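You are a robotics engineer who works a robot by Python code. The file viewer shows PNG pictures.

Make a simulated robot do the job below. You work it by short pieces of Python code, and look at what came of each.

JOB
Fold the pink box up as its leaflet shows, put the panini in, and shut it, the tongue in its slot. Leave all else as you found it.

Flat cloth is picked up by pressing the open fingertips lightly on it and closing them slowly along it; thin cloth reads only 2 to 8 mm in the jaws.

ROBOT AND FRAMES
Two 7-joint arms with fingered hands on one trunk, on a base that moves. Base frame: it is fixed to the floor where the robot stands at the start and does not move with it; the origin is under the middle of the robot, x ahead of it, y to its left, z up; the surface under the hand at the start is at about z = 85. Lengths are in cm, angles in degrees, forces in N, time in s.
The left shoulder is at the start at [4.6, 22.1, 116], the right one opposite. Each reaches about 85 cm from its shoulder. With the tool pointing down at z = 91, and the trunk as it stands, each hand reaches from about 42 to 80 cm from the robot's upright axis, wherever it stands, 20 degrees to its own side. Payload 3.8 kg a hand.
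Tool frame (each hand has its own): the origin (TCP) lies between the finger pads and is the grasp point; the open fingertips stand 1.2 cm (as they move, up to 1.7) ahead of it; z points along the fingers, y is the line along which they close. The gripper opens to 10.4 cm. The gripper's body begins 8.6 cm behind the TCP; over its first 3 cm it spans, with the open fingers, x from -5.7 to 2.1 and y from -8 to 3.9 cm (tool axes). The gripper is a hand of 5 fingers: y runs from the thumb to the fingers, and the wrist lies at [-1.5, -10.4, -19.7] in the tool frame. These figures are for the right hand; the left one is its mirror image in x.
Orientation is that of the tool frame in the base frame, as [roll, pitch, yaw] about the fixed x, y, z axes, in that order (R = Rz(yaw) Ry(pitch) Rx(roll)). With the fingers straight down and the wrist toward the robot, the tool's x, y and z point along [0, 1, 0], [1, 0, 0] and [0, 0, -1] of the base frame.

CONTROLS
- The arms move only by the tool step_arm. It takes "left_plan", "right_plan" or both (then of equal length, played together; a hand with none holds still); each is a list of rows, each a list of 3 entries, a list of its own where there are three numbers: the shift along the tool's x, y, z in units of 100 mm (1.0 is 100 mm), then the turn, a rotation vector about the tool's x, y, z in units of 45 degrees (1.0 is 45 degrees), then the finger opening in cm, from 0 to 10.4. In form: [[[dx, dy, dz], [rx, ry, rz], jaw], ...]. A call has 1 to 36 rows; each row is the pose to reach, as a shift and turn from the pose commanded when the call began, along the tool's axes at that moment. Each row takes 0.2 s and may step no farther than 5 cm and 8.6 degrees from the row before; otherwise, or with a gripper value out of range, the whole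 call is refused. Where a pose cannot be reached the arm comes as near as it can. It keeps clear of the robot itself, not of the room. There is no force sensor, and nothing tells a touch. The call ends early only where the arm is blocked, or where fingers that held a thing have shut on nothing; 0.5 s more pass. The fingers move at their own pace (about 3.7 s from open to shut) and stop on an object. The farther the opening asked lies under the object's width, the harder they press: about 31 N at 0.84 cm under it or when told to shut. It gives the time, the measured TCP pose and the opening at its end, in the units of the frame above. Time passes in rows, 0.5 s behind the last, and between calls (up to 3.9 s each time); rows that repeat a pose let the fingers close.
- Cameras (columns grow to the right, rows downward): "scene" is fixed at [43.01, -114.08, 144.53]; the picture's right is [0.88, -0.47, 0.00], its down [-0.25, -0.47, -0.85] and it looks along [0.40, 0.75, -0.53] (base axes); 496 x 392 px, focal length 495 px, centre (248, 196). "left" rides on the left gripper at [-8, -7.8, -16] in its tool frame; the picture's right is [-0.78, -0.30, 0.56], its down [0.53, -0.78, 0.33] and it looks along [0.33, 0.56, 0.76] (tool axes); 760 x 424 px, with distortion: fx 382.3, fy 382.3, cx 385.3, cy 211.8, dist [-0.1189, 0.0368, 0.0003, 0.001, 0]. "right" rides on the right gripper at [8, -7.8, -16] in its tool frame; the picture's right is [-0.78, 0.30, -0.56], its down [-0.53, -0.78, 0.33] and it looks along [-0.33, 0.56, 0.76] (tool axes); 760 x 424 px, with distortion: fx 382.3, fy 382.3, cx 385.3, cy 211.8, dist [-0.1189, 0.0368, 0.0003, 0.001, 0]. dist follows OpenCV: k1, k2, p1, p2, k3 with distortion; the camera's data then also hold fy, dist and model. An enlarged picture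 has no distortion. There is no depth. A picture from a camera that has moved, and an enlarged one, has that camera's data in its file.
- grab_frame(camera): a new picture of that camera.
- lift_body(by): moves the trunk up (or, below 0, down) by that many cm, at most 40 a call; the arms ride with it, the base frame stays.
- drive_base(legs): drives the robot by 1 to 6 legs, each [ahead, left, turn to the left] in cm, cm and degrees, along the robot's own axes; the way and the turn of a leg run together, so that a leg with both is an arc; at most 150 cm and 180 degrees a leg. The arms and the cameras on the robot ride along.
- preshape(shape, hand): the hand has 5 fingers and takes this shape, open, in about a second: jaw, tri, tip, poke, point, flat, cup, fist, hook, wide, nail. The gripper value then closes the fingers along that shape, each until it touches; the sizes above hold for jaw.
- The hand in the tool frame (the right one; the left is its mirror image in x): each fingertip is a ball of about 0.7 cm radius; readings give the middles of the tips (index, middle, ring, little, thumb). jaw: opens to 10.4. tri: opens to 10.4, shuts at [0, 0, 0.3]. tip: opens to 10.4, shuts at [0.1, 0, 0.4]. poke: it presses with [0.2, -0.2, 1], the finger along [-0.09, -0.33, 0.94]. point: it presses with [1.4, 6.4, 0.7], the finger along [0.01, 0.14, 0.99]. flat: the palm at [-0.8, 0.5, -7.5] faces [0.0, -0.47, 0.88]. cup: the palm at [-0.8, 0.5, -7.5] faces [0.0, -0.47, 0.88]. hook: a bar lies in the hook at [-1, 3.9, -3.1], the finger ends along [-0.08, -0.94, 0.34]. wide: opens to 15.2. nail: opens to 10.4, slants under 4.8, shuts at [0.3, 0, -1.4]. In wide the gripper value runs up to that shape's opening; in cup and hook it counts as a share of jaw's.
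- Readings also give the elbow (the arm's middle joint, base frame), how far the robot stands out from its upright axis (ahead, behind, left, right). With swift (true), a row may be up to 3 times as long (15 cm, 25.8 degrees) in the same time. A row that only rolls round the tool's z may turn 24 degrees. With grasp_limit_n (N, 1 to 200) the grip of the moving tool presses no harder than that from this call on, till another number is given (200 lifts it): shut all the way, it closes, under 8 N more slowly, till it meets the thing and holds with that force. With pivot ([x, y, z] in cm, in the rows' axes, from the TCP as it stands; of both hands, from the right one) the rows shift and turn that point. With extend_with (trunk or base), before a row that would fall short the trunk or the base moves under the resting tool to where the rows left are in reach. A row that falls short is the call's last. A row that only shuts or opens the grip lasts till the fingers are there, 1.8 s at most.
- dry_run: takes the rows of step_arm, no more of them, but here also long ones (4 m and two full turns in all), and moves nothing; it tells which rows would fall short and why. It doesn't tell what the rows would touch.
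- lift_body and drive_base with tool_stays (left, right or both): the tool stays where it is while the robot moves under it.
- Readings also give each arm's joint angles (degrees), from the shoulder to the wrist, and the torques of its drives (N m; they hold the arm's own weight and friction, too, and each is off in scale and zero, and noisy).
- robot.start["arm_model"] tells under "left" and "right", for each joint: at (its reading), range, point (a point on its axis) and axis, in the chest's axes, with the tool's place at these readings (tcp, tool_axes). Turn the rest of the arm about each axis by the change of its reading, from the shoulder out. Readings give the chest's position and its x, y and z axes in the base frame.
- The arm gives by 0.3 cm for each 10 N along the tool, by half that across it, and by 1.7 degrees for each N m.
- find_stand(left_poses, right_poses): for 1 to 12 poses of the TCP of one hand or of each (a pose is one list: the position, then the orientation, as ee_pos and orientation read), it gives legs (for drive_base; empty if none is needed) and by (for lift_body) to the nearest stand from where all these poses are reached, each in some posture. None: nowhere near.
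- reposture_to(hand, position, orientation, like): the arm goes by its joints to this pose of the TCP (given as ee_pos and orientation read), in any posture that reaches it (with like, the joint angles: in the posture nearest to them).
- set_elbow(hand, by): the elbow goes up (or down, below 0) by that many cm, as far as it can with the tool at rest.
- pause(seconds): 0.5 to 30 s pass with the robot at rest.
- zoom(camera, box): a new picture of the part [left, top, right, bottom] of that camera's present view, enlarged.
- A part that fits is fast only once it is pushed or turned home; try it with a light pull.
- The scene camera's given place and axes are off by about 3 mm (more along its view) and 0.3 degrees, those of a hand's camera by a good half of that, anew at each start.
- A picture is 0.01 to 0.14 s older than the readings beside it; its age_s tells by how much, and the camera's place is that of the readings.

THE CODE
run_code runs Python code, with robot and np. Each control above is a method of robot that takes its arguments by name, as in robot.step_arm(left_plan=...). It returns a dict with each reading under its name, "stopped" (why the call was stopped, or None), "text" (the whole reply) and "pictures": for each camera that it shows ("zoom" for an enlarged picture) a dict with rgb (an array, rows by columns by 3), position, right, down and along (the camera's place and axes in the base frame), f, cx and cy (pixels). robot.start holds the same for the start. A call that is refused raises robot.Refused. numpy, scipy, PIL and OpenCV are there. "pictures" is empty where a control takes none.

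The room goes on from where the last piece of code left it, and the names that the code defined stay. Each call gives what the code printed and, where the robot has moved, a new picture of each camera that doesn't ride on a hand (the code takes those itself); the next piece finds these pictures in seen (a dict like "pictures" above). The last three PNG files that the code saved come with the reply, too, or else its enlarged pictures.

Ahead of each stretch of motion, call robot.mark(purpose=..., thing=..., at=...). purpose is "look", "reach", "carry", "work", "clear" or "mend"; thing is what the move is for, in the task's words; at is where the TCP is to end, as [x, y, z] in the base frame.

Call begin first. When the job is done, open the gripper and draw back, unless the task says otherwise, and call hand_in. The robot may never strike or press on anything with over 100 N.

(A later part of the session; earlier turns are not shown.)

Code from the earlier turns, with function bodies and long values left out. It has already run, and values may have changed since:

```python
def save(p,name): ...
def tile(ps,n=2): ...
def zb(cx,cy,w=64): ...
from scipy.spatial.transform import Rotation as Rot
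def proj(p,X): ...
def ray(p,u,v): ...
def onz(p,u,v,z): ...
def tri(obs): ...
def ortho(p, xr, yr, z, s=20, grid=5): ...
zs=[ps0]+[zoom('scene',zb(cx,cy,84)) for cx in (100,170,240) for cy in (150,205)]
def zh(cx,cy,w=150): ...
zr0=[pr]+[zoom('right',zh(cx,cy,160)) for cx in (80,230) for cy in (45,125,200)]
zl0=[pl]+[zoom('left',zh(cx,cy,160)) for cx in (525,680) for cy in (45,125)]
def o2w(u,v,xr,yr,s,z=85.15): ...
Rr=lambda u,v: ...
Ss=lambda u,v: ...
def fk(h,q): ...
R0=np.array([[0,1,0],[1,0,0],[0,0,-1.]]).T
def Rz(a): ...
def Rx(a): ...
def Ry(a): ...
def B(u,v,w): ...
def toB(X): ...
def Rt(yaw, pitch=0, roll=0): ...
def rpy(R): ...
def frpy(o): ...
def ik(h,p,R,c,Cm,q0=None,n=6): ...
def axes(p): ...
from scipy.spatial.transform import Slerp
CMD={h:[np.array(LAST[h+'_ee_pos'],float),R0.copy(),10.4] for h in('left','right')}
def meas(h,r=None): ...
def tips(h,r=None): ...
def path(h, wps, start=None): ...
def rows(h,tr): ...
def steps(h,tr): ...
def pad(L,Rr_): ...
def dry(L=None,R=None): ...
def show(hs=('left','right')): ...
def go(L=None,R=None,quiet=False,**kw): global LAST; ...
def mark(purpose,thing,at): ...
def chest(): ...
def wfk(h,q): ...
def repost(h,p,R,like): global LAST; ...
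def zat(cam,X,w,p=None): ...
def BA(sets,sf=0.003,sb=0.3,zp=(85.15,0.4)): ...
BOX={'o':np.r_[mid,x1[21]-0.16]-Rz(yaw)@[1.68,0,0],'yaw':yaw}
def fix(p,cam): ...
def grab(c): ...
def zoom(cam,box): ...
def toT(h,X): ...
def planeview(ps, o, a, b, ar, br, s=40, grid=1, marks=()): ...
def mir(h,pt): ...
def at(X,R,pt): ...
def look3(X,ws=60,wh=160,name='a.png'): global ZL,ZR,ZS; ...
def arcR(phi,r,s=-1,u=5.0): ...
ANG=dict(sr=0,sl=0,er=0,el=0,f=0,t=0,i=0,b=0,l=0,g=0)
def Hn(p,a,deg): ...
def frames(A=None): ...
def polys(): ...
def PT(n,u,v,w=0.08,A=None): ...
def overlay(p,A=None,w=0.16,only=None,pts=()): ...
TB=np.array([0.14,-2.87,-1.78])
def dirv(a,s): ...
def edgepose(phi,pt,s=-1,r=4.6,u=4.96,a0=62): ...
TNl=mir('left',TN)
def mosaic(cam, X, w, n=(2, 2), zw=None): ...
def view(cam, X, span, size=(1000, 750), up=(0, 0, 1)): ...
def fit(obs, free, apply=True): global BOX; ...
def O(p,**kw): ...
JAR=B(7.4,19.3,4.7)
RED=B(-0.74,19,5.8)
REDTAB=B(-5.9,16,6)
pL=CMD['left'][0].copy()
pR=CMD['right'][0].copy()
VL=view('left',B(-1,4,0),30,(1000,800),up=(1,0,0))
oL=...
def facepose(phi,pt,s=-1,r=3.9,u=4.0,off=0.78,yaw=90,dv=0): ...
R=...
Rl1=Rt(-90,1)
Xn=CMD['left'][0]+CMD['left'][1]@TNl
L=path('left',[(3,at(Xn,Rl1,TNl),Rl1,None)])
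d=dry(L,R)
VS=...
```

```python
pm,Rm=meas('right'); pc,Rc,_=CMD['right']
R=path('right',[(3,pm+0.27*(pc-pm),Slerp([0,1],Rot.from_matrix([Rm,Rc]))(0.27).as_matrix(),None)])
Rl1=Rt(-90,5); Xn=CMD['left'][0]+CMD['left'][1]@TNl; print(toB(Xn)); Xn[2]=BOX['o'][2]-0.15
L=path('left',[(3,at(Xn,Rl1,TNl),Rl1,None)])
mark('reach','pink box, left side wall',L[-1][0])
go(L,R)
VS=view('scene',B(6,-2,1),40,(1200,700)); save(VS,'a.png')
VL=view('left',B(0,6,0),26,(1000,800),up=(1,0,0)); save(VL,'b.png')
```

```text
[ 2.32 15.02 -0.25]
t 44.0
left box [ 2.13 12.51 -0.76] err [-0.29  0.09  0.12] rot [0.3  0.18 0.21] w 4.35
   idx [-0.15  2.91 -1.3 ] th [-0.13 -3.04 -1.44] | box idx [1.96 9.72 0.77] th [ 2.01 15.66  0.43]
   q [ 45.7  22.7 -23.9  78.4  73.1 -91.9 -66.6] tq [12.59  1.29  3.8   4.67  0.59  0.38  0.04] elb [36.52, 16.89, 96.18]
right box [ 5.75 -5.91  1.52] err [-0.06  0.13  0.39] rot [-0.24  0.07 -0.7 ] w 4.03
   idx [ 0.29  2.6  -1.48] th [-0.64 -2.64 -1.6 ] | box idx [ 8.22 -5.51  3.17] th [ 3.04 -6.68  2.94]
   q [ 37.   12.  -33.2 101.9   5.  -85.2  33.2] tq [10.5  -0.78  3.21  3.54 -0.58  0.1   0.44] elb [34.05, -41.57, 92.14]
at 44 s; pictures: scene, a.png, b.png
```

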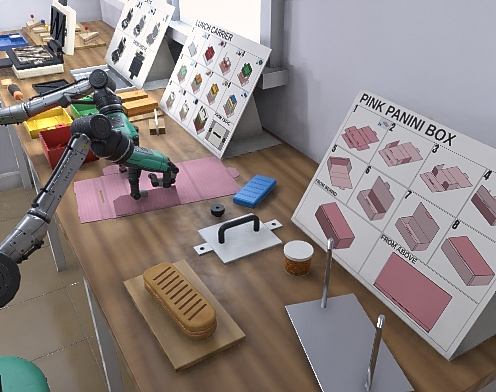

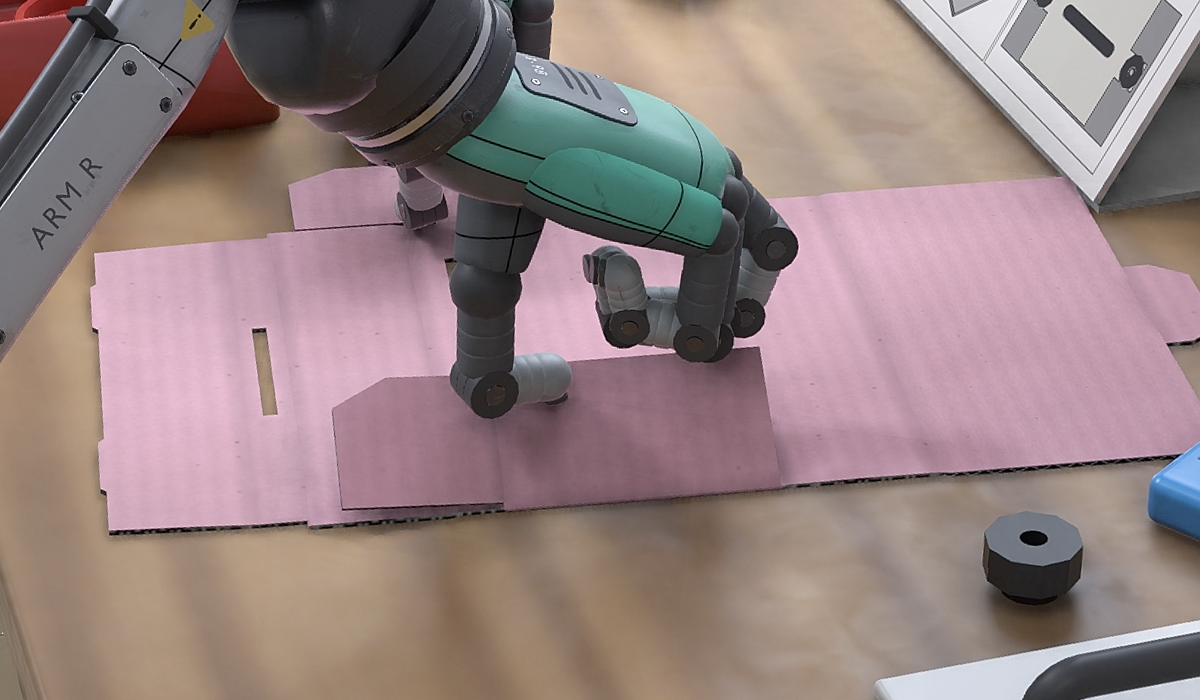

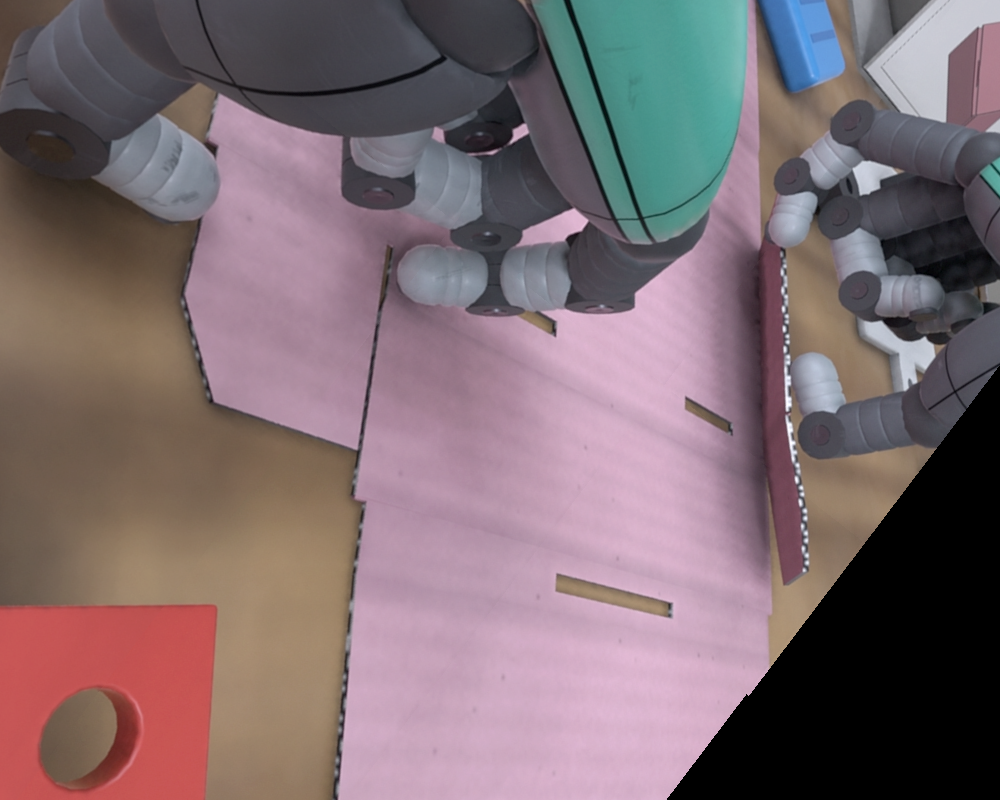

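```python
ANG['sr']=140
oS_=O(VS,liw=(94,253),riw=(109,530),lft=(267,234),lc2=(288,184),lc1=(333,169),tbr=(1166,343),ts3=(251,328),ts1=(267,327),ts4=(262,415),ts2=(278,414),rft=(309,526))+[(VS,'sr',(10.32,-14.4,0),(759,347)),(VS,'er',(-1.83,-14.17,0),(386,378)),(VS,'er',(-3.61,-13.2,0),(333,409))]
fit(oS_,['x','y','yaw','sr','er'])
fit(O(VL,ls2=(556,321),ls4=(556,336),rs1=(685,397),rs4=(732,436),ts1=(557,574),ts3=(556,590),ts4=(672,618),lc1=(187,300),lc2=(213,402),lft=(357,499)),['x','y','yaw'],False)
print(toB(JAR),toB(RED),toB(REDTAB)); show()
zs_f=[fix(q,'scene') for q in zs]
a=ortho(zs_f,(78,100),(-40,-10),87.3,20,1); b=ortho([grab('scene'),zoom('scene',zb(245,185,84))],(78,100),(-40,-10),87.3,20,1)
tile([np.asarray(a),np.asarray(b)]).save('a.png')
```

```text
delta {'x': 0.5, 'y': 0.35, 'yaw': -5.88, 'sr': 4.37, 'er': -5.58} res [0.03 0.01 0.03 0.06 0.07 0.07 0.02 0.04 0.02 0.01 0.04 0.01 0.02 0.02]
[ 63.98 -15.04  85.31] -6.58 {'sr': 144.4, 'sl': 0.0, 'er': -5.6, 'el': 0.0, 'f': 0.0, 't': 0.0, 'i': 0.0, 'b': 0.0, 'l': 0.0, 'g': 0.0}
delta {'x': 0.0, 'y': 0.16, 'yaw': 0.01} res [0.04 0.04 0.07 0.06 0.02 0.07 0.08 0.11 0.02 0.01]
[ 63.98 -14.89  85.31] -6.57 {'sr': 144.4, 'sl': 0.0, 'er': -5.6, 'el': 0.0, 'f': 0.0, 't': 0.0, 'i': 0.0, 'b': 0.0, 'l': 0.0, 'g': 0.0}
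[ 4.3  20.39  4.7 ] [-3.69 18.8   5.8 ] [-8.31 15.02  6.  ]
left box [ 0.38 12.27 -0.76] err [-0.3   0.06  0.12] rot [0.3  0.18 0.21] w 4.35
   idx [-0.15  2.91 -1.3 ] th [-0.13 -3.04 -1.44] | box idx [0.5  9.47 0.77] th [-0.07 15.38  0.43]
   q [ 45.7  22.7 -23.9  78.4  73.1 -91.9 -66.6] tq [12.59  1.29  3.8   4.67  0.59  0.38  0.04] elb [36.52, 16.89, 96.18]
right box [ 5.86 -5.69  1.52] err [-0.07  0.13  0.39] rot [-0.24  0.07 -0.7 ] w 4.03
   idx [ 0.29  2.6  -1.48] th [-0.64 -2.64 -1.6 ] | box idx [ 8.29 -5.04  3.17] th [ 3.25 -6.73  2.94]
   q [ 37.   12.  -33.2 101.9   5.  -85.2  33.2] tq [10.5  -0.78  3.21  3.54 -0.58  0.1   0.44] elb [34.05, -41.57, 92.14]
at 44 s; pictures: a.png
```

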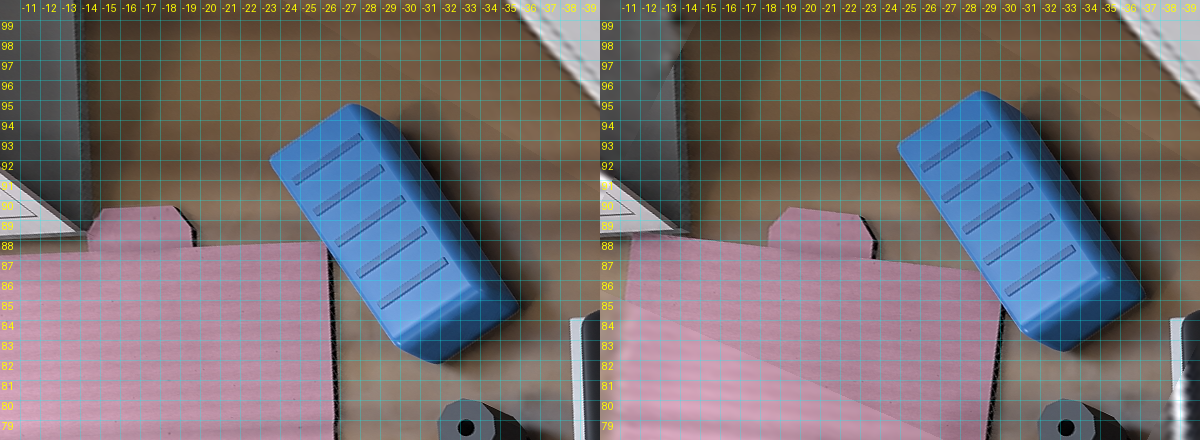

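```python
def moved(h,dyaw,dxy,piv):
    p,R,_=CMD[h]; return piv+Rz(dyaw)@(p-piv)+np.r_[dxy,0],Rz(dyaw)@R
R=path('right',[(8,*moved('right',7,[-2.0,-0.2],BOX['o']),None)])
L=path('left',[(2,CMD['left'][0]+[0,0.3,0.5],None,None),(6,None,None,None)])
mark('mend','pink box',R[-1][0])
go(L,R)
VS=view('scene',B(5,-1,1),40,(1200,700)); save(VS,'a.png')
VL=view('left',B(-1,6,0),26,(1000,800),up=(1,0,0)); save(VL,'b.png')
```

```text
t 46.0
left box [ 0.57 12.47 -0.37] err [-0.08 -0.04  0.01] rot [0.2  0.08 0.2 ] w 4.31
   idx [-0.08  2.89 -1.42] th [-0.26 -2.98 -1.48] | box idx [0.76 9.71 1.29] th [-0.   15.52  0.85]
   q [ 45.9  22.9 -23.7  78.5  73.4 -92.4 -66.5] tq [14.03  1.85  4.79  5.45  0.81  0.26  0.02] elb [36.23, 17.29, 96.27]
right box [ 4.64 -5.43  1.37] err [-0.    0.05  0.24] rot [-0.04  0.2   0.31] w 4.37
   idx [ 0.18  2.98 -1.41] th [ 0.02 -2.88 -1.6 ] | box idx [ 7.38 -4.55  2.97] th [ 1.75 -6.17  2.78]
   q [ 35.6  13.9 -33.  104.7   9.2 -83.8  28.7] tq [10.06 -0.55  2.63  5.45 -0.18  0.37  0.03] elb [33.24, -42.49, 91.96]
at 46 s; pictures: scene, a.png, b.png
```

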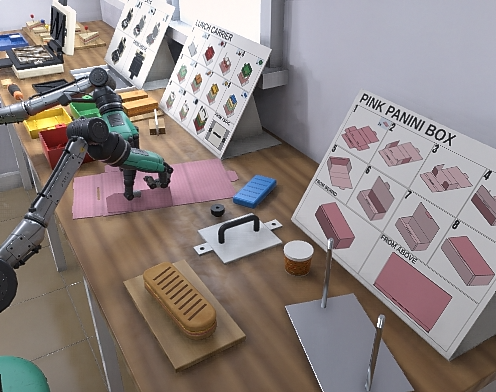

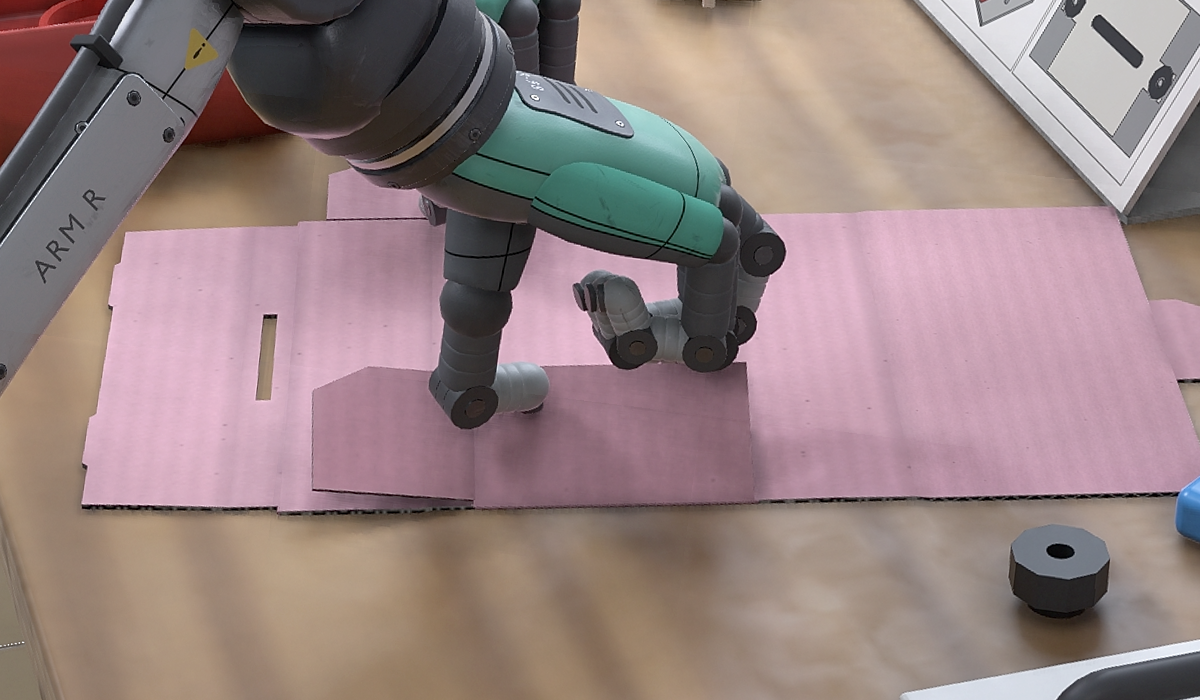

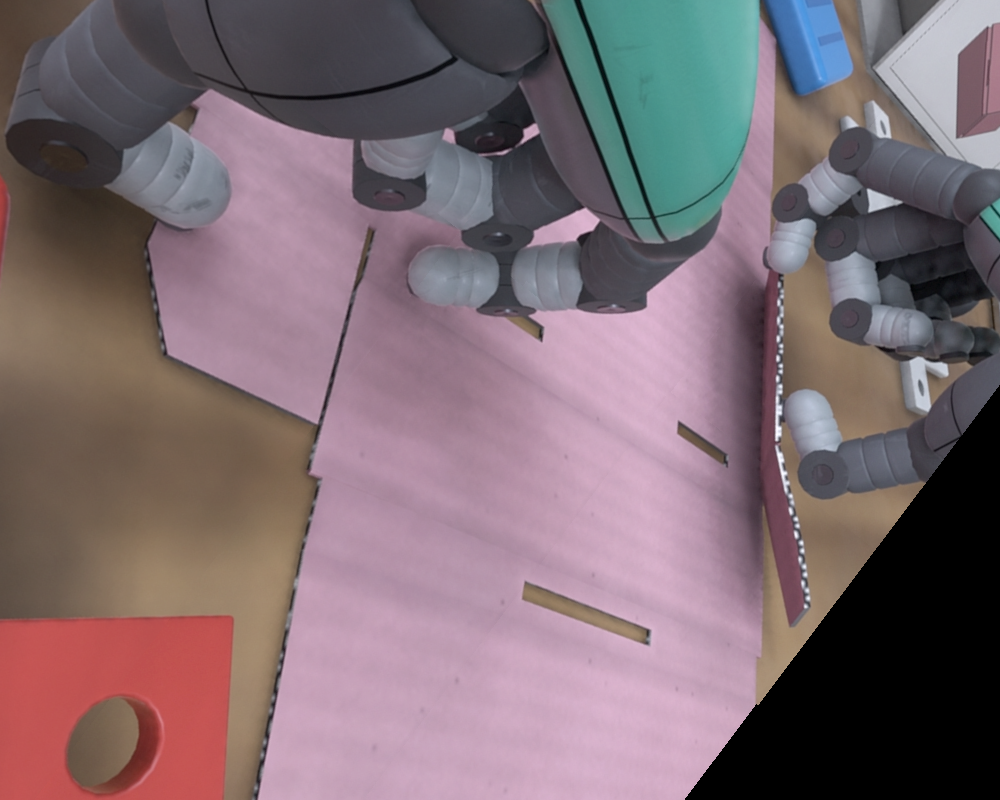

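```python
oS_=O(VS,liw=(125,232),riw=(82,505),lft=(298,222),lc2=(329,174),tbr=(1177,380),ts3=(263,314),ts1=(278,314),ts4=(256,400),ts2=(271,400),rft=(277,512))+[(VS,'sr',(10.32,-14.4,0),(746,362)),(VS,'er',(-1.83,-14.17,0),(369,367)),(VS,'er',(-3.61,-13.2,0),(313,391))]
fit(oS_,['x','y','yaw','sr','er'])
print(toB(JAR),toB(RED),toB(REDTAB)); show()
b=ortho([grab('scene'),zoom('scene',zb(245,185,84))],(78,100),(-40,-10),87.3,20,1)
tile([np.asarray(a),np.asarray(b)]).save('a.png')
save(view('scene',B(0,-9.5,0.5),14,(1000,500)),'b.png')
```

```text
delta {'x': -0.5, 'y': 1.11, 'yaw': -5.83, 'sr': 1.76, 'er': -6.25} res [0.05 0.01 0.03 0.07 0.07 0.02 0.02 0.02 0.02 0.03 0.   0.01 0.  ]
[ 63.48 -13.93  85.31] -12.42 {'sr': 146.1, 'sl': 0.0, 'er': -11.8, 'el': 0.0, 'f': 0.0, 't': 0.0, 'i': 0.0, 'b': 0.0, 'l': 0.0, 'g': 0.0}
[ 2.93 19.74  4.7 ] [-4.86 17.35  5.8 ] [-9.07 13.12  6.  ]
left box [ 0.02 11.48 -0.37] err [-0.07 -0.05  0.01] rot [0.2  0.08 0.2 ] w 4.31
   idx [-0.08  2.89 -1.42] th [-0.26 -2.98 -1.48] | box idx [0.49 8.76 1.29] th [-0.86 14.46  0.85]
   q [ 45.9  22.9 -23.7  78.5  73.4 -92.4 -66.5] tq [14.03  1.85  4.79  5.45  0.81  0.26  0.02] elb [36.23, 17.29, 96.27]
right box [ 5.89 -5.91  1.37] err [-0.01  0.05  0.24] rot [-0.04  0.2   0.31] w 4.37
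   idx [ 0.18  2.98 -1.41] th [ 0.02 -2.88 -1.6 ] | box idx [ 8.53 -4.75  2.97] th [ 3.09 -6.93  2.78]
   q [ 35.6  13.9 -33.  104.7   9.2 -83.8  28.7] tq [10.06 -0.55  2.63  5.45 -0.18  0.37  0.03] elb [33.24, -42.49, 91.96]
at 46 s; pictures: a.png, b.png
```

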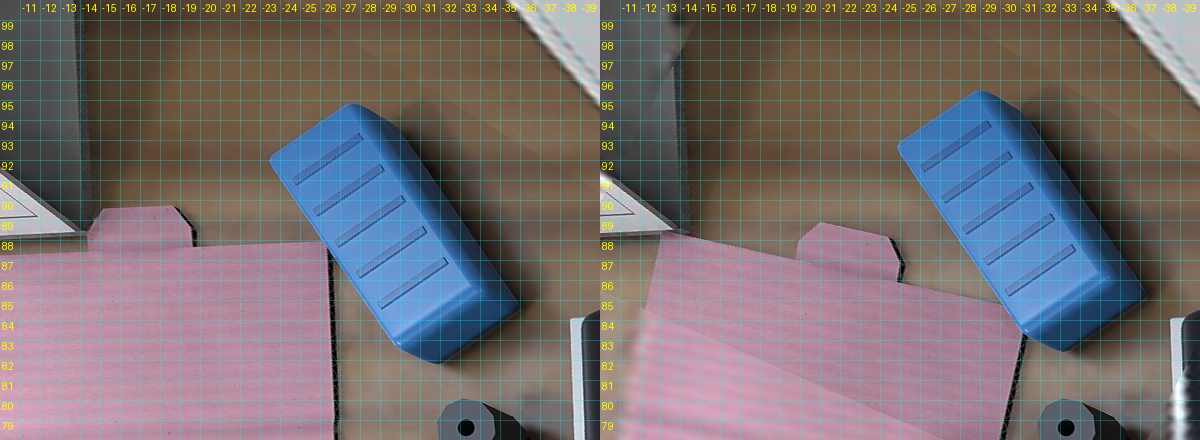

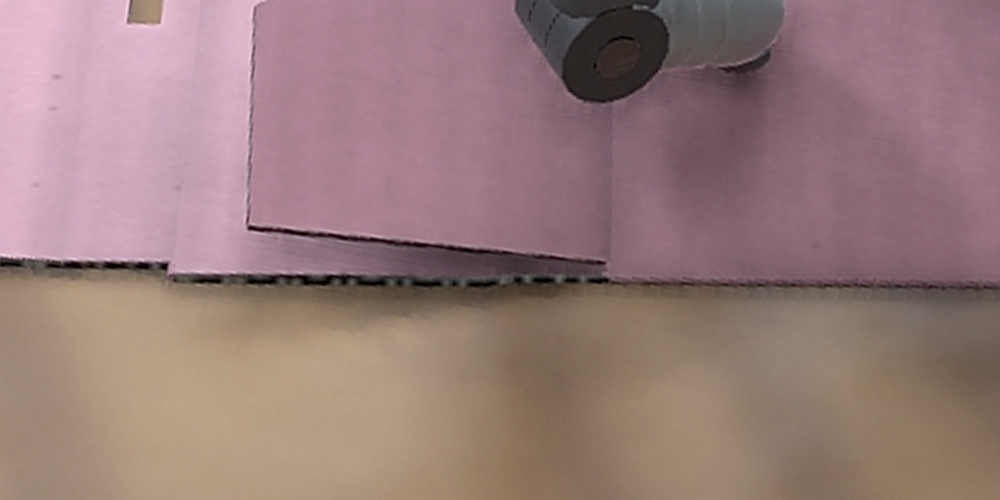

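```python
Rl=CMD['left'][1]
n1=B(-0.7,14.9,0.3); n2=B(-0.7,14.8,-0.08); n3=n2+np.array([-0.8,-3.3,0])
L=path('left',[(3,at(n1,Rl,TNl),None,None),(2,at(n2,Rl,TNl),None,None),(3,None,None,None),(7,at(n3,Rl,TNl),None,None)])
Rr=Rt(12,10)
def ballat(u,v,w,R,pt=TB): return at(B(u,v,w),R,pt)
R=path('right',[(3,ballat(3.2,-7.6,3.9,Rr),Rr,None),(3,ballat(3.2,-9.6,4.9,Rr),None,None),(2,ballat(3.2,-10.2,6.2,Rr),None,None),(7,ballat(3.8,-7.0,5.6,Rt(9,0)),Rt(9,0),None)])
d=dry(L,R)
if 'short' not in d['text']:
    mark('mend','pink box',L[-1][0])
    go(L,R)
    VS=view('scene',B(5,-3,1),40,(1200,700)); save(VS,'a.png')
    VL=view('left',B(-1,3,0),26,(1000,800),up=(1,0,0)); save(VL,'b.png')
```

```text
left 15 rows, max step [0.6 0. ]
right 15 rows, max step [0.8 3.6]
every row is in reach
left fingertips at the last pose, as now bent (base frame): [[65.0, -8.0, 86.1], [66.0, -4.4, 89.1], [67.6, -4.1, 89.9], [68.7, -3.8, 90.6], [64.9, -2.1, 85.7]]
right fingertips at the last pose, as now bent (base frame): [[71.4, -21.9, 90.5], [68.1, -22.8, 94.0], [67.7, -24.4, 94.8], [67.5, -25.5, 95.4], [65.8, -21.6, 90.7]]
t 49.5
left box [-0.16  8.88 -0.82] err [-0.01 -0.   -0.01] rot [0.4  0.17 0.31] w 4.33
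   idx [-0.08  2.89 -1.42] th [-0.09 -3.01 -1.59] | box idx [0.31 6.16 0.83] th [-0.87 11.93  0.52]
   q [ 44.9  21.3 -25.2  80.9  71.8 -91.  -63.8] tq [12.13  1.14  3.98  5.07  0.81  0.33  0.01] elb [36.41, 16.33, 95.68]
right box [ 6.67 -6.72  3.98] err [ 0.01 -0.03  0.16] rot [-0.   -0.3  -0.12] w 4.38
   idx [ 0.16  2.83 -1.4 ] th [ 0.09 -3.   -1.46] | box idx [ 9.44 -6.11  5.38] th [ 3.69 -7.1   5.44]
   q [ 42.2  12.2 -34.6 101.9   7.1 -94.3  38.4] tq [12.73 -1.01  3.85  6.04 -0.41  0.61 -0.03] elb [36.05, -41.7, 93.68]
at 50 s; pictures: scene, a.png, b.png
```

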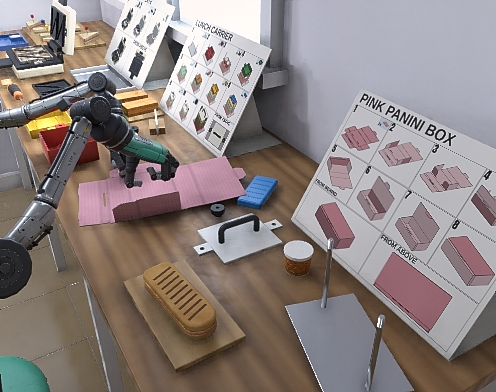

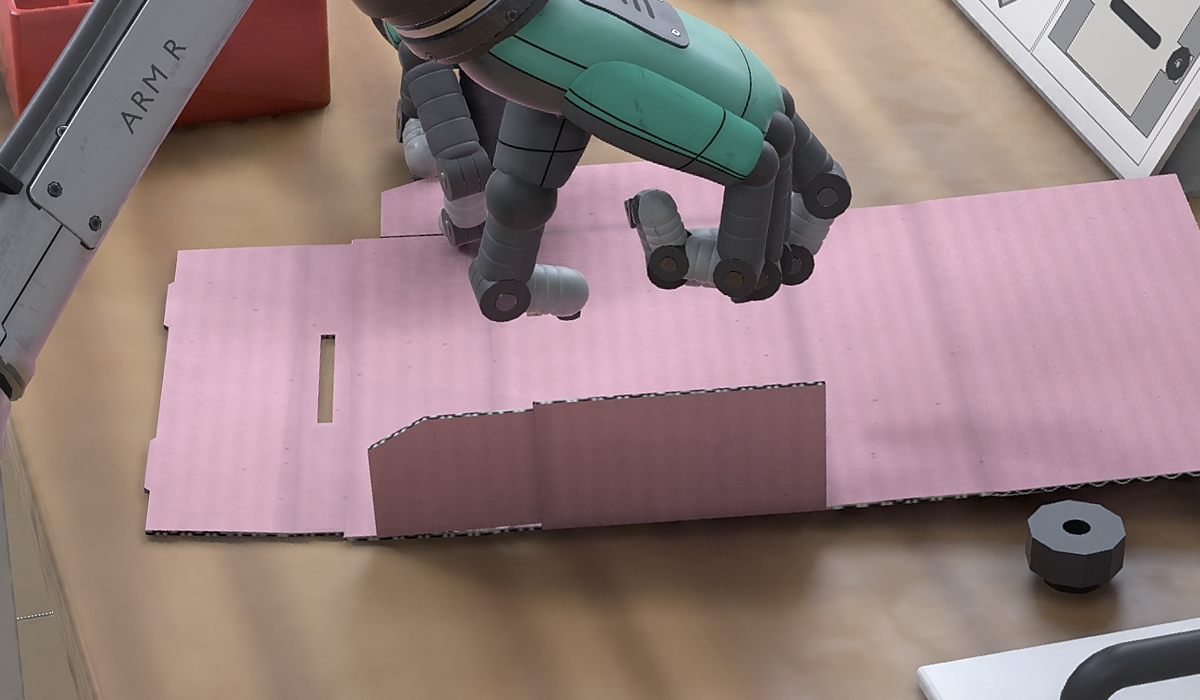

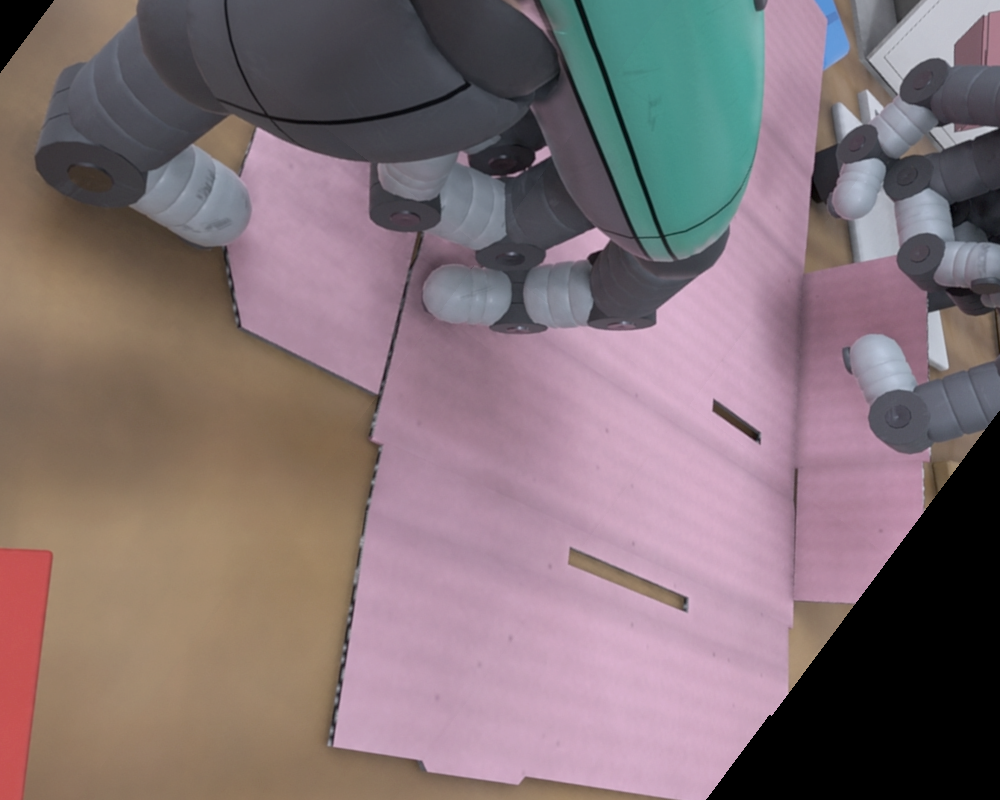

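```python
V2=view('scene',B(20,-8,1),30,(1000,600)); save(V2,'b.png')
b=ortho([grab('scene'),zoom('scene',zb(245,185,84))],(78,100),(-40,-10),87.3,20,1)
tile([np.asarray(a),np.asarray(b)]).save('a.png')
ANG['sr']=75;ANG['er']=0
oS_=O(VS,liw=(177,251),riw=(146,529),lft=(351,240),lc2=(381,190),ts3=(320,335),ts1=(336,334),ts4=(317,423),ts2=(333,422),rft=(343,537),rbo=(824,381),rfo=(533,402),rc1=(424,417),rc2=(368,448),rbi=(827,508))
fit(oS_,['x','y','yaw','sr','er'])
```

```text
delta {'x': 0.53, 'y': -3.07, 'yaw': 0.94, 'sr': 14.94, 'er': -8.65} res [0.07 0.07 0.11 0.05 0.09 0.11 0.09 0.1  0.06 0.27 0.23 0.21 0.15 0.42]
[ 64.01 -17.    85.31] -11.48 {'sr': 89.9, 'sl': 0.0, 'er': -8.6, 'el': 0.0, 'f': 0.0, 't': 0.0, 'i': 0.0, 'b': 0.0, 'l': 0.0, 'g': 0.0}
at 50 s; pictures: b.png, a.png
```

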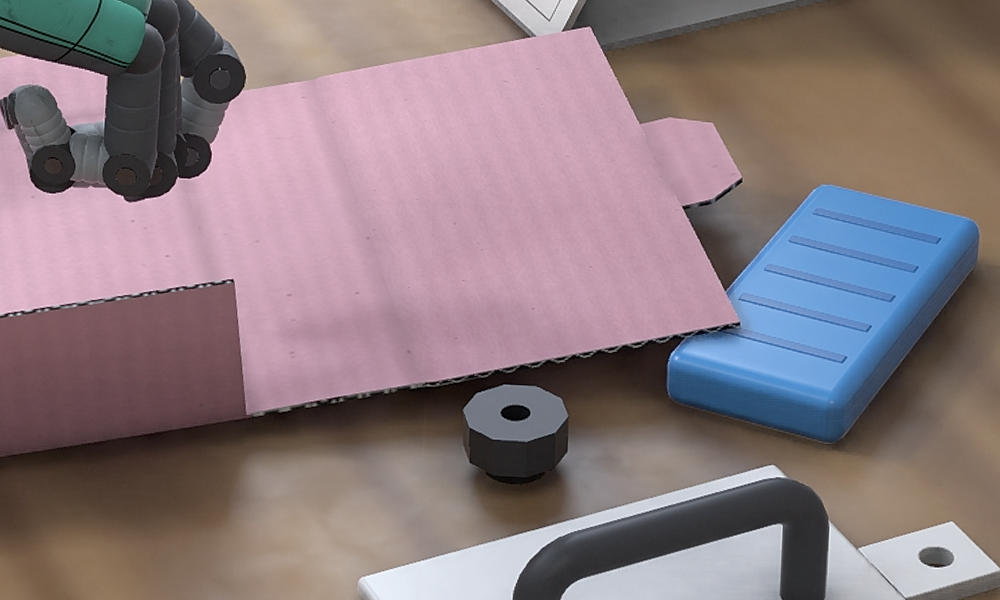

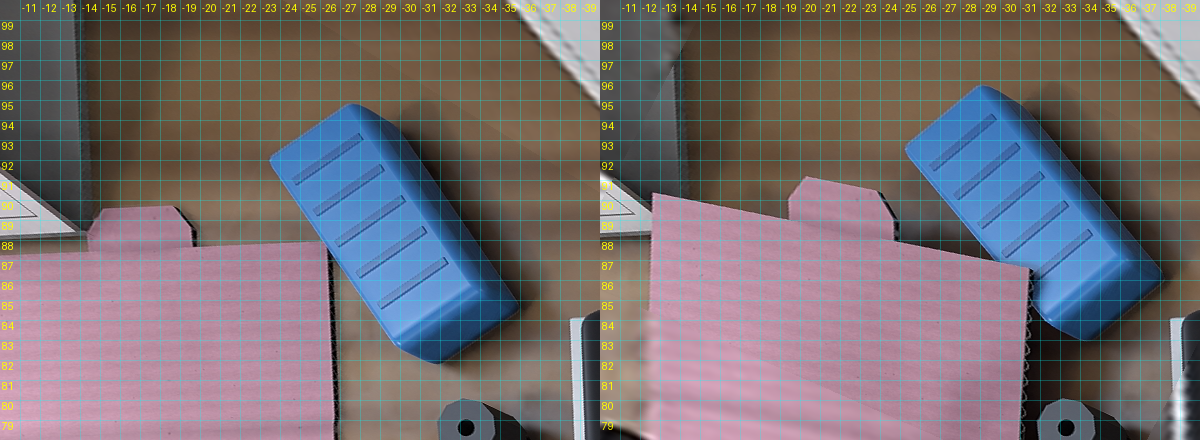

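```python
R=path('right',[(9,B(6.6,-4.5,3.2),Rt(6,0),10.4),(4,B(6.6,-4.5,1.7),None,None),(3,B(6.6,-4.5,0.95),None,None)])
R=[(p,r,10.4) for p,r,j in R]
L=path('left',[(4,CMD['left'][0]+[0,0.5,1.5],None,None)])
mark('mend','pink box',R[-1][0])
go(L,R)
VS=view('scene',B(5,-3,1),40,(1200,700)); save({'rgb':overlay(VS)},'a.png')
```

```text
t 53.0
left box [-1.35 12.26  0.63] err [-0.13 -0.03 -0.06] rot [ 0.2  -0.02  0.2 ] w 4.36
   idx [-0.08  2.89 -1.42] th [-0.09 -3.01 -1.59] | box idx [-0.93  9.53  2.29] th [-2.02 15.32  1.96]
   q [ 45.5  21.9 -24.4  82.2  72.7 -92.4 -62.5] tq [14.14  1.9   4.56  5.27  0.8   0.27  0.04] elb [36.59, 16.93, 96.01]
right box [ 6.59 -4.36  1.01] err [-0.01  0.14  0.06] rot [-0.   -0.1  -0.28] w 10.43
   idx [-0.01  5.87  0.21] th [-0.01 -5.96  0.27] | box idx [12.43 -3.73  0.8 ] th [ 0.67 -5.03  0.74]
   q [ 40.5  12.4 -34.7  98.2   5.3 -90.   39.8] tq [12.48 -1.76  3.15  5.49 -0.44  0.57  0.03] elb [35.37, -41.89, 93.18]
at 53 s; pictures: scene, a.png
```

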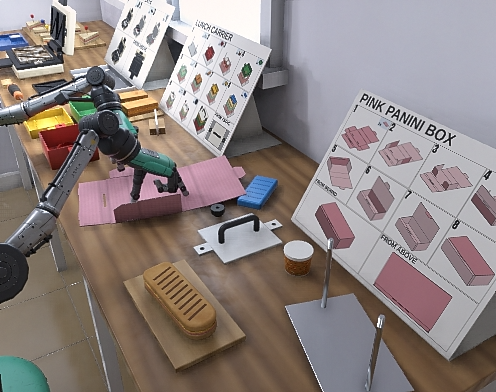

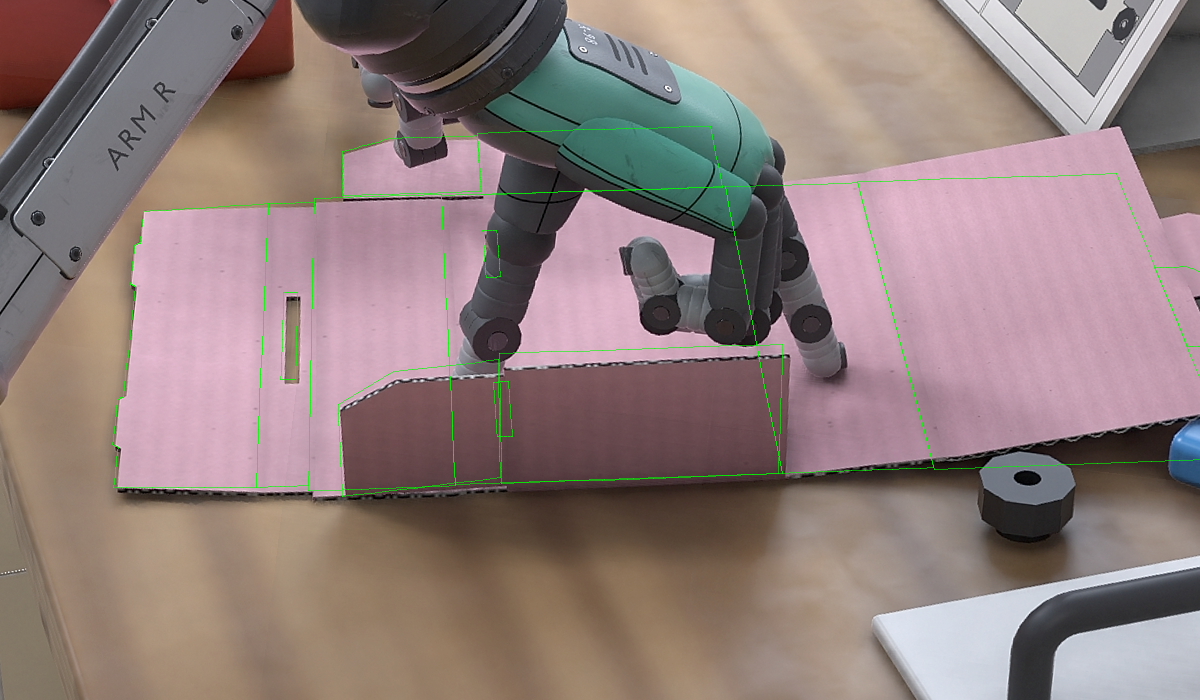

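```python
c,Cm=chest()
def Rw(yaw,pitch=0,roll=0): return Rz(yaw)@R0@Ry(roll)@Rx(-pitch)
for yaw in (0,20,40):
  for pt in (22,):
    R_=Rw(yaw,pt); e,q=ik('right',at([47.0,-19,84.4],R_,TB),R_,c,Cm,[20,25,-30,120,20,-80,30],1); print(yaw,pt,round(e,2),np.round(q),wfk('right',q)[2][3])
for yaw in (0,30):
    R_=Rw(yaw,12); e,q=ik('right',at([54.5,-27,88],R_,[0,-5.9,0.2]),R_,c,Cm,[20,25,-30,120,20,-80,30],1); print('ear',yaw,round(e,2),np.round(q),wfk('right',q)[2][3])
zr0f=[fix(q,'right') for q in zr0]; zl0f=[fix(q,'left') for q in zl0]
tile([np.asarray(ortho(z,(44,56),(-30,0),85.31,30,1)) for z in (zr0f,zl0f,zs_f)],1).save('a.png')
```

```text
0 22 0.0 [  4.  26. -52. 136. -36. -79.  56.] [ 17.36 -47.87  88.67]
20 22 0.0 [ -1.  32. -42. 139. -17. -60.  38.] [ 15.52 -50.8   90.08]
40 22 0.0 [  2.  41. -37. 138.  11. -48.  20.] [ 17.66 -54.74  92.52]
ear 0 0.0 [ 20.  27. -29. 131.   1. -87.  39.] [ 25.68 -48.91  90.45]
ear 30 0.0 [ 21.  34. -25. 129.  30. -72.  15.] [ 25.7  -52.54  92.47]
at 53 s; pictures: a.png
```

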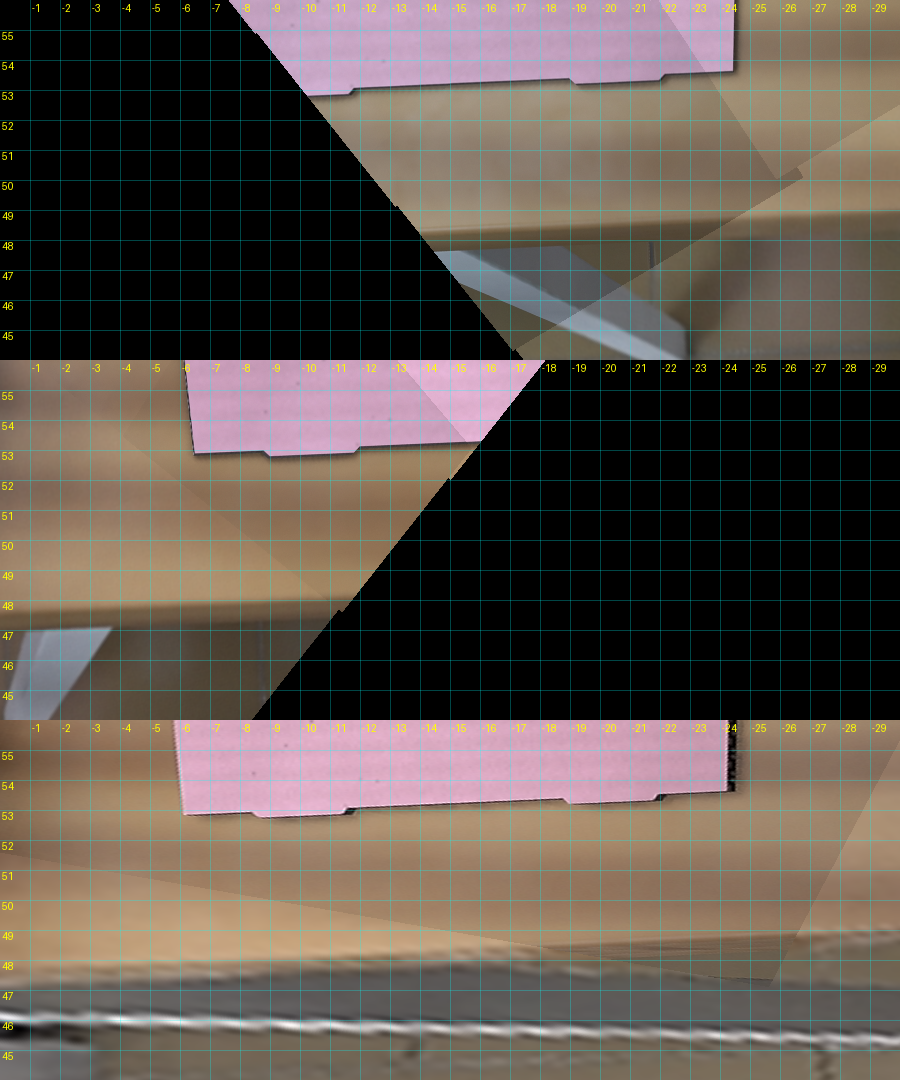

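```python
BOX['o']=np.array([64.0,-17.2,85.31])
dy=2.6-BOX['yaw']; dxy=np.array([57.3,-16.5])-BOX['o'][:2]; dn=np.array([0,0,-0.25])
p1,R1=moved('right',dy*0.15,dxy*0.3,BOX['o']); p2,R2=moved('right',dy,dxy,BOX['o'])
R=path('right',[(2,CMD['right'][0]+dn,None,None),(4,p1+dn,R1,None),(9,p2+dn,R2,None)])
BOX['o']=np.array([57.3,-16.5,85.31]); BOX['yaw']=2.6
Rl1=Rt(-90,5)
L=path('left',[(3,None,None,None),(12,at(B(6.0,15.3,1.2),Rl1,TNl),Rl1,None)])
d=dry(L,R)
if 'short' not in d['text']:
    mark('carry','pink box',R[-1][0])
    go(L,R)
    ANG['sr']=83;ANG['er']=-3
    VS=view('scene',B(6,-1,1),44,(1200,700)); save({'rgb':overlay(VS)},'a.png')
    VL=view('left',B(2,6,0),26,(1000,800),up=(1,0,0)); save({'rgb':overlay(VL)},'b.png')
```

```text
left 15 rows, max step [0.3 0.3]
right 15 rows, max step [0.5 1.3]
every row is in reach
left fingertips at the last pose, as now bent (base frame): [[62.7, -6.3, 87.4], [63.5, -2.7, 90.4], [65.1, -2.2, 91.2], [66.2, -1.9, 91.9], [62.4, -0.4, 87.0]]
right fingertips at the last pose, as now bent (base frame): [[69.9, -19.6, 85.8], [63.8, -21.5, 90.7], [63.7, -23.1, 91.5], [63.8, -24.2, 92.2], [58.1, -21.4, 85.8]]
t 56.5
left box [ 6.05 12.71  0.52] err [-0.05  0.    0.05] rot [-0.3   0.11 -0.09] w 4.36
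   idx [-0.08  2.89 -1.42] th [-0.09 -3.01 -1.59] | box idx [5.97 9.96 2.2 ] th [ 5.95 15.85  1.83]
   q [ 39.1  25.6 -21.6  91.1  73.  -91.  -58. ] tq [12.75  2.55  4.95  4.95  0.74  0.31  0.06] elb [33.65, 18.87, 94.49]
right box [ 6.58 -4.51  0.79] err [ 0.01 -0.21  0.09] rot [-0.4 -0.   0.4] w 8.84
   idx [-0.05  5.01  0.35] th [ 0.03 -5.85  0.11] | box idx [11.58 -4.07  0.47] th [ 0.76 -5.05  0.64]
   q [ 34.2  16.8 -36.1 110.5  11.  -89.1  32.5] tq [ 8.33 -0.97  2.07  4.73  0.25 -0.07 -0.02] elb [32.39, -44.33, 91.92]
at 59 s; pictures: scene, a.png, b.png
```

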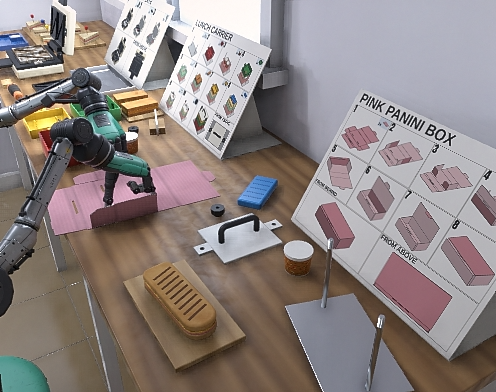

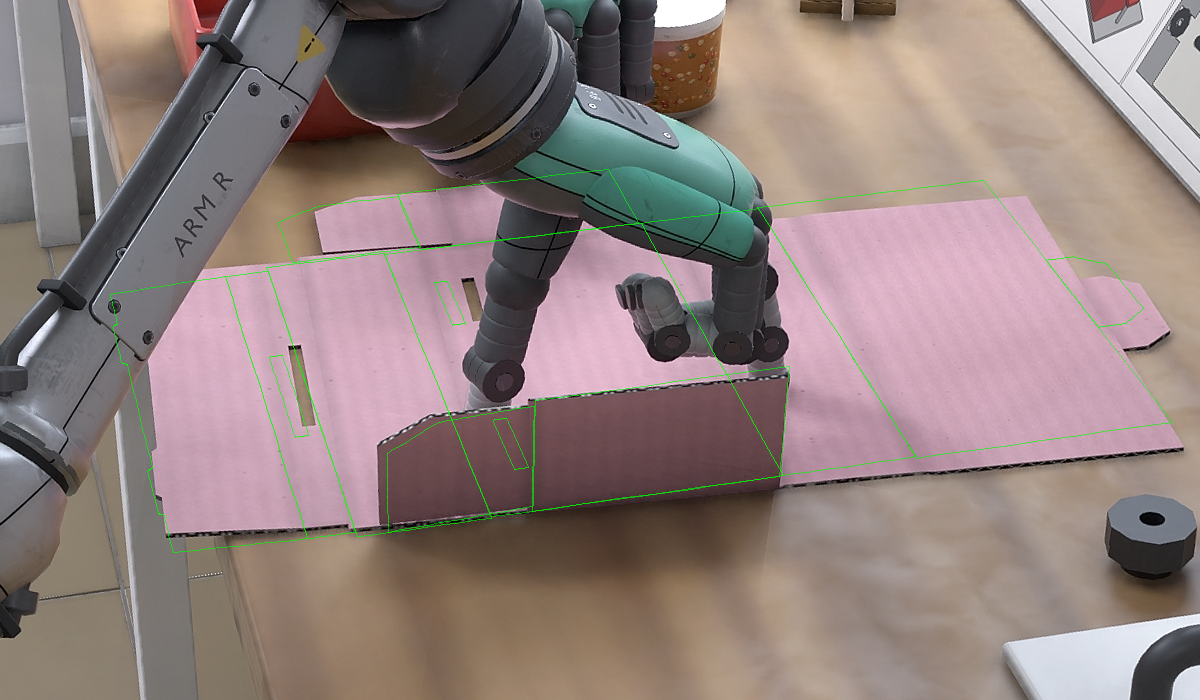

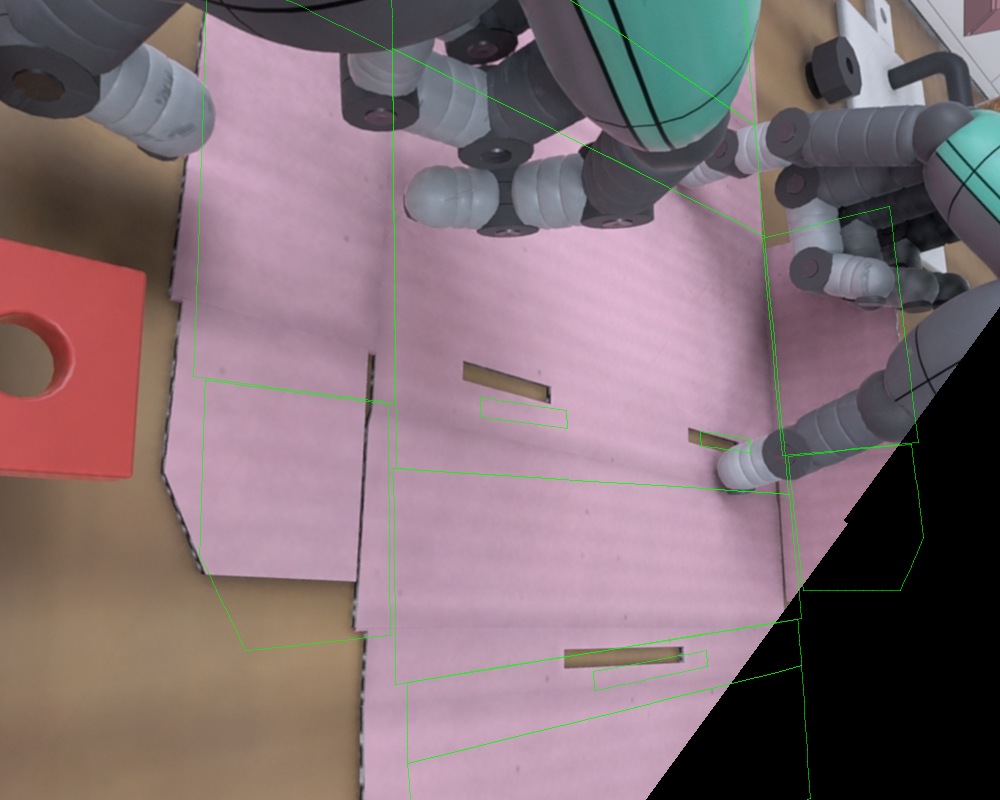

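```python
fit(O(VS,riw=(165,534),lft=(297,259),lc2=(315,211),lc1=(354,198),ts3=(288,346),ts1=(301,345),ts4=(302,426),ts2=(316,425),rft=(349,530),ls3=(460,279),ls1=(473,278),ll=(1028,197),lr=(1183,449),tbr=(1124,349),rbo=(788,375),rfo=(528,399),rc1=(431,415),rc2=(377,443)),['x','y','yaw','sr','er'])
fit(O(VL,ls1=(463,361),ls3=(463,380),ls2=(551,387),ls4=(552,403),rs1=(688,428),ts1=(564,650),ts3=(564,668),ts4=(684,661),lc1=(166,469),lc2=(205,573),lft=(356,631),lfo=(173,299)),['x','y','yaw'],False)
print(toB(JAR),toB(RED),toB(REDTAB))
r=robot.grab_frame(camera='right'); print(r['text'][:1500])
```

```text
delta {'x': 0.52, 'y': 0.25, 'yaw': -4.37, 'sr': 0.35, 'er': 1.87} res [0.08 0.07 0.08 0.11 0.02 0.01 0.03 0.03 0.05 0.04 0.03 0.06 0.07 0.06 0.05 0.01 0.05 0.01]
[ 57.82 -16.25  85.31] -1.77 {'sr': 83.3, 'sl': 0.0, 'er': -1.1, 'el': 0.0, 'f': 0.0, 't': 0.0, 'i': 0.0, 'b': 0.0, 'l': 0.0, 'g': 0.0}
delta {'x': -0.13, 'y': 0.47, 'yaw': -0.02} res [0.07 0.05 0.08 0.03 0.13 0.08 0.1  0.16 0.11 0.08 0.03 0.13]
[ 57.69 -15.77  85.31] -1.79 {'sr': 83.3, 'sl': 0.0, 'er': -1.1, 'el': 0.0, 'f': 0.0, 't': 0.0, 'i': 0.0, 'b': 0.0, 'l': 0.0, 'g': 0.0}
[12.11 21.35  4.7 ] [ 4.02 20.44  5.8 ] [-0.9  17.07  6.  ]
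taken
at 61 s; pictures: none, as the robot has not moved
```

```python
DV=0.42
Rl1=Rt(-90,5)
L=path('left',[(3,at(B(6.0,15.05+DV,-0.12),Rl1,TNl),Rl1,None),(4,at(B(6.0,13.95+DV,-0.17),Rl1,TNl),None,None)])
R=path('right',[(3,CMD['right'][0]+[0,0,-0.12],None,None)])
mark('reach','pink box, left side wall',L[-1][0])
go(L,R)
VL=view('left',B(4,12,0),14,(700,600),up=(1,0,0)); VS=view('scene',B(4,0,1),32,(800,600)); tile([overlay(VL),overlay(VS)]).save('a.png')
```

```text
t 63.2
left box [ 5.88 11.99 -0.77] err [-0.22  0.22  0.13] rot [0.2  0.09 0.14] w 4.31
   idx [-0.08  2.89 -1.42] th [-0.15 -3.14 -1.4 ] | box idx [5.79 9.23 0.89] th [ 5.74 15.24  0.36]
   q [ 43.3  22.8 -24.5  83.4  72.9 -91.8 -64.1] tq [11.77 -1.01  2.63  4.94  1.29  0.6   0.07] elb [36.0, 17.38, 95.61]
right box [ 6.29 -4.08  0.85] err [-0.08 -0.02  0.27] rot [-0.6 -0.2  0.1] w 8.97
   idx [-0.05  5.01  0.35] th [ 0.03 -5.85  0.11] | box idx [11.23 -3.24  0.55] th [ 0.53 -5.09  0.68]
   q [ 34.   16.9 -36.1 110.6  11.  -88.9  32.3] tq [ 8.86 -1.22  1.79  4.02  0.49  0.1  -0.06] elb [32.52, -43.7, 91.46]
at 65 s; pictures: scene, a.png
```

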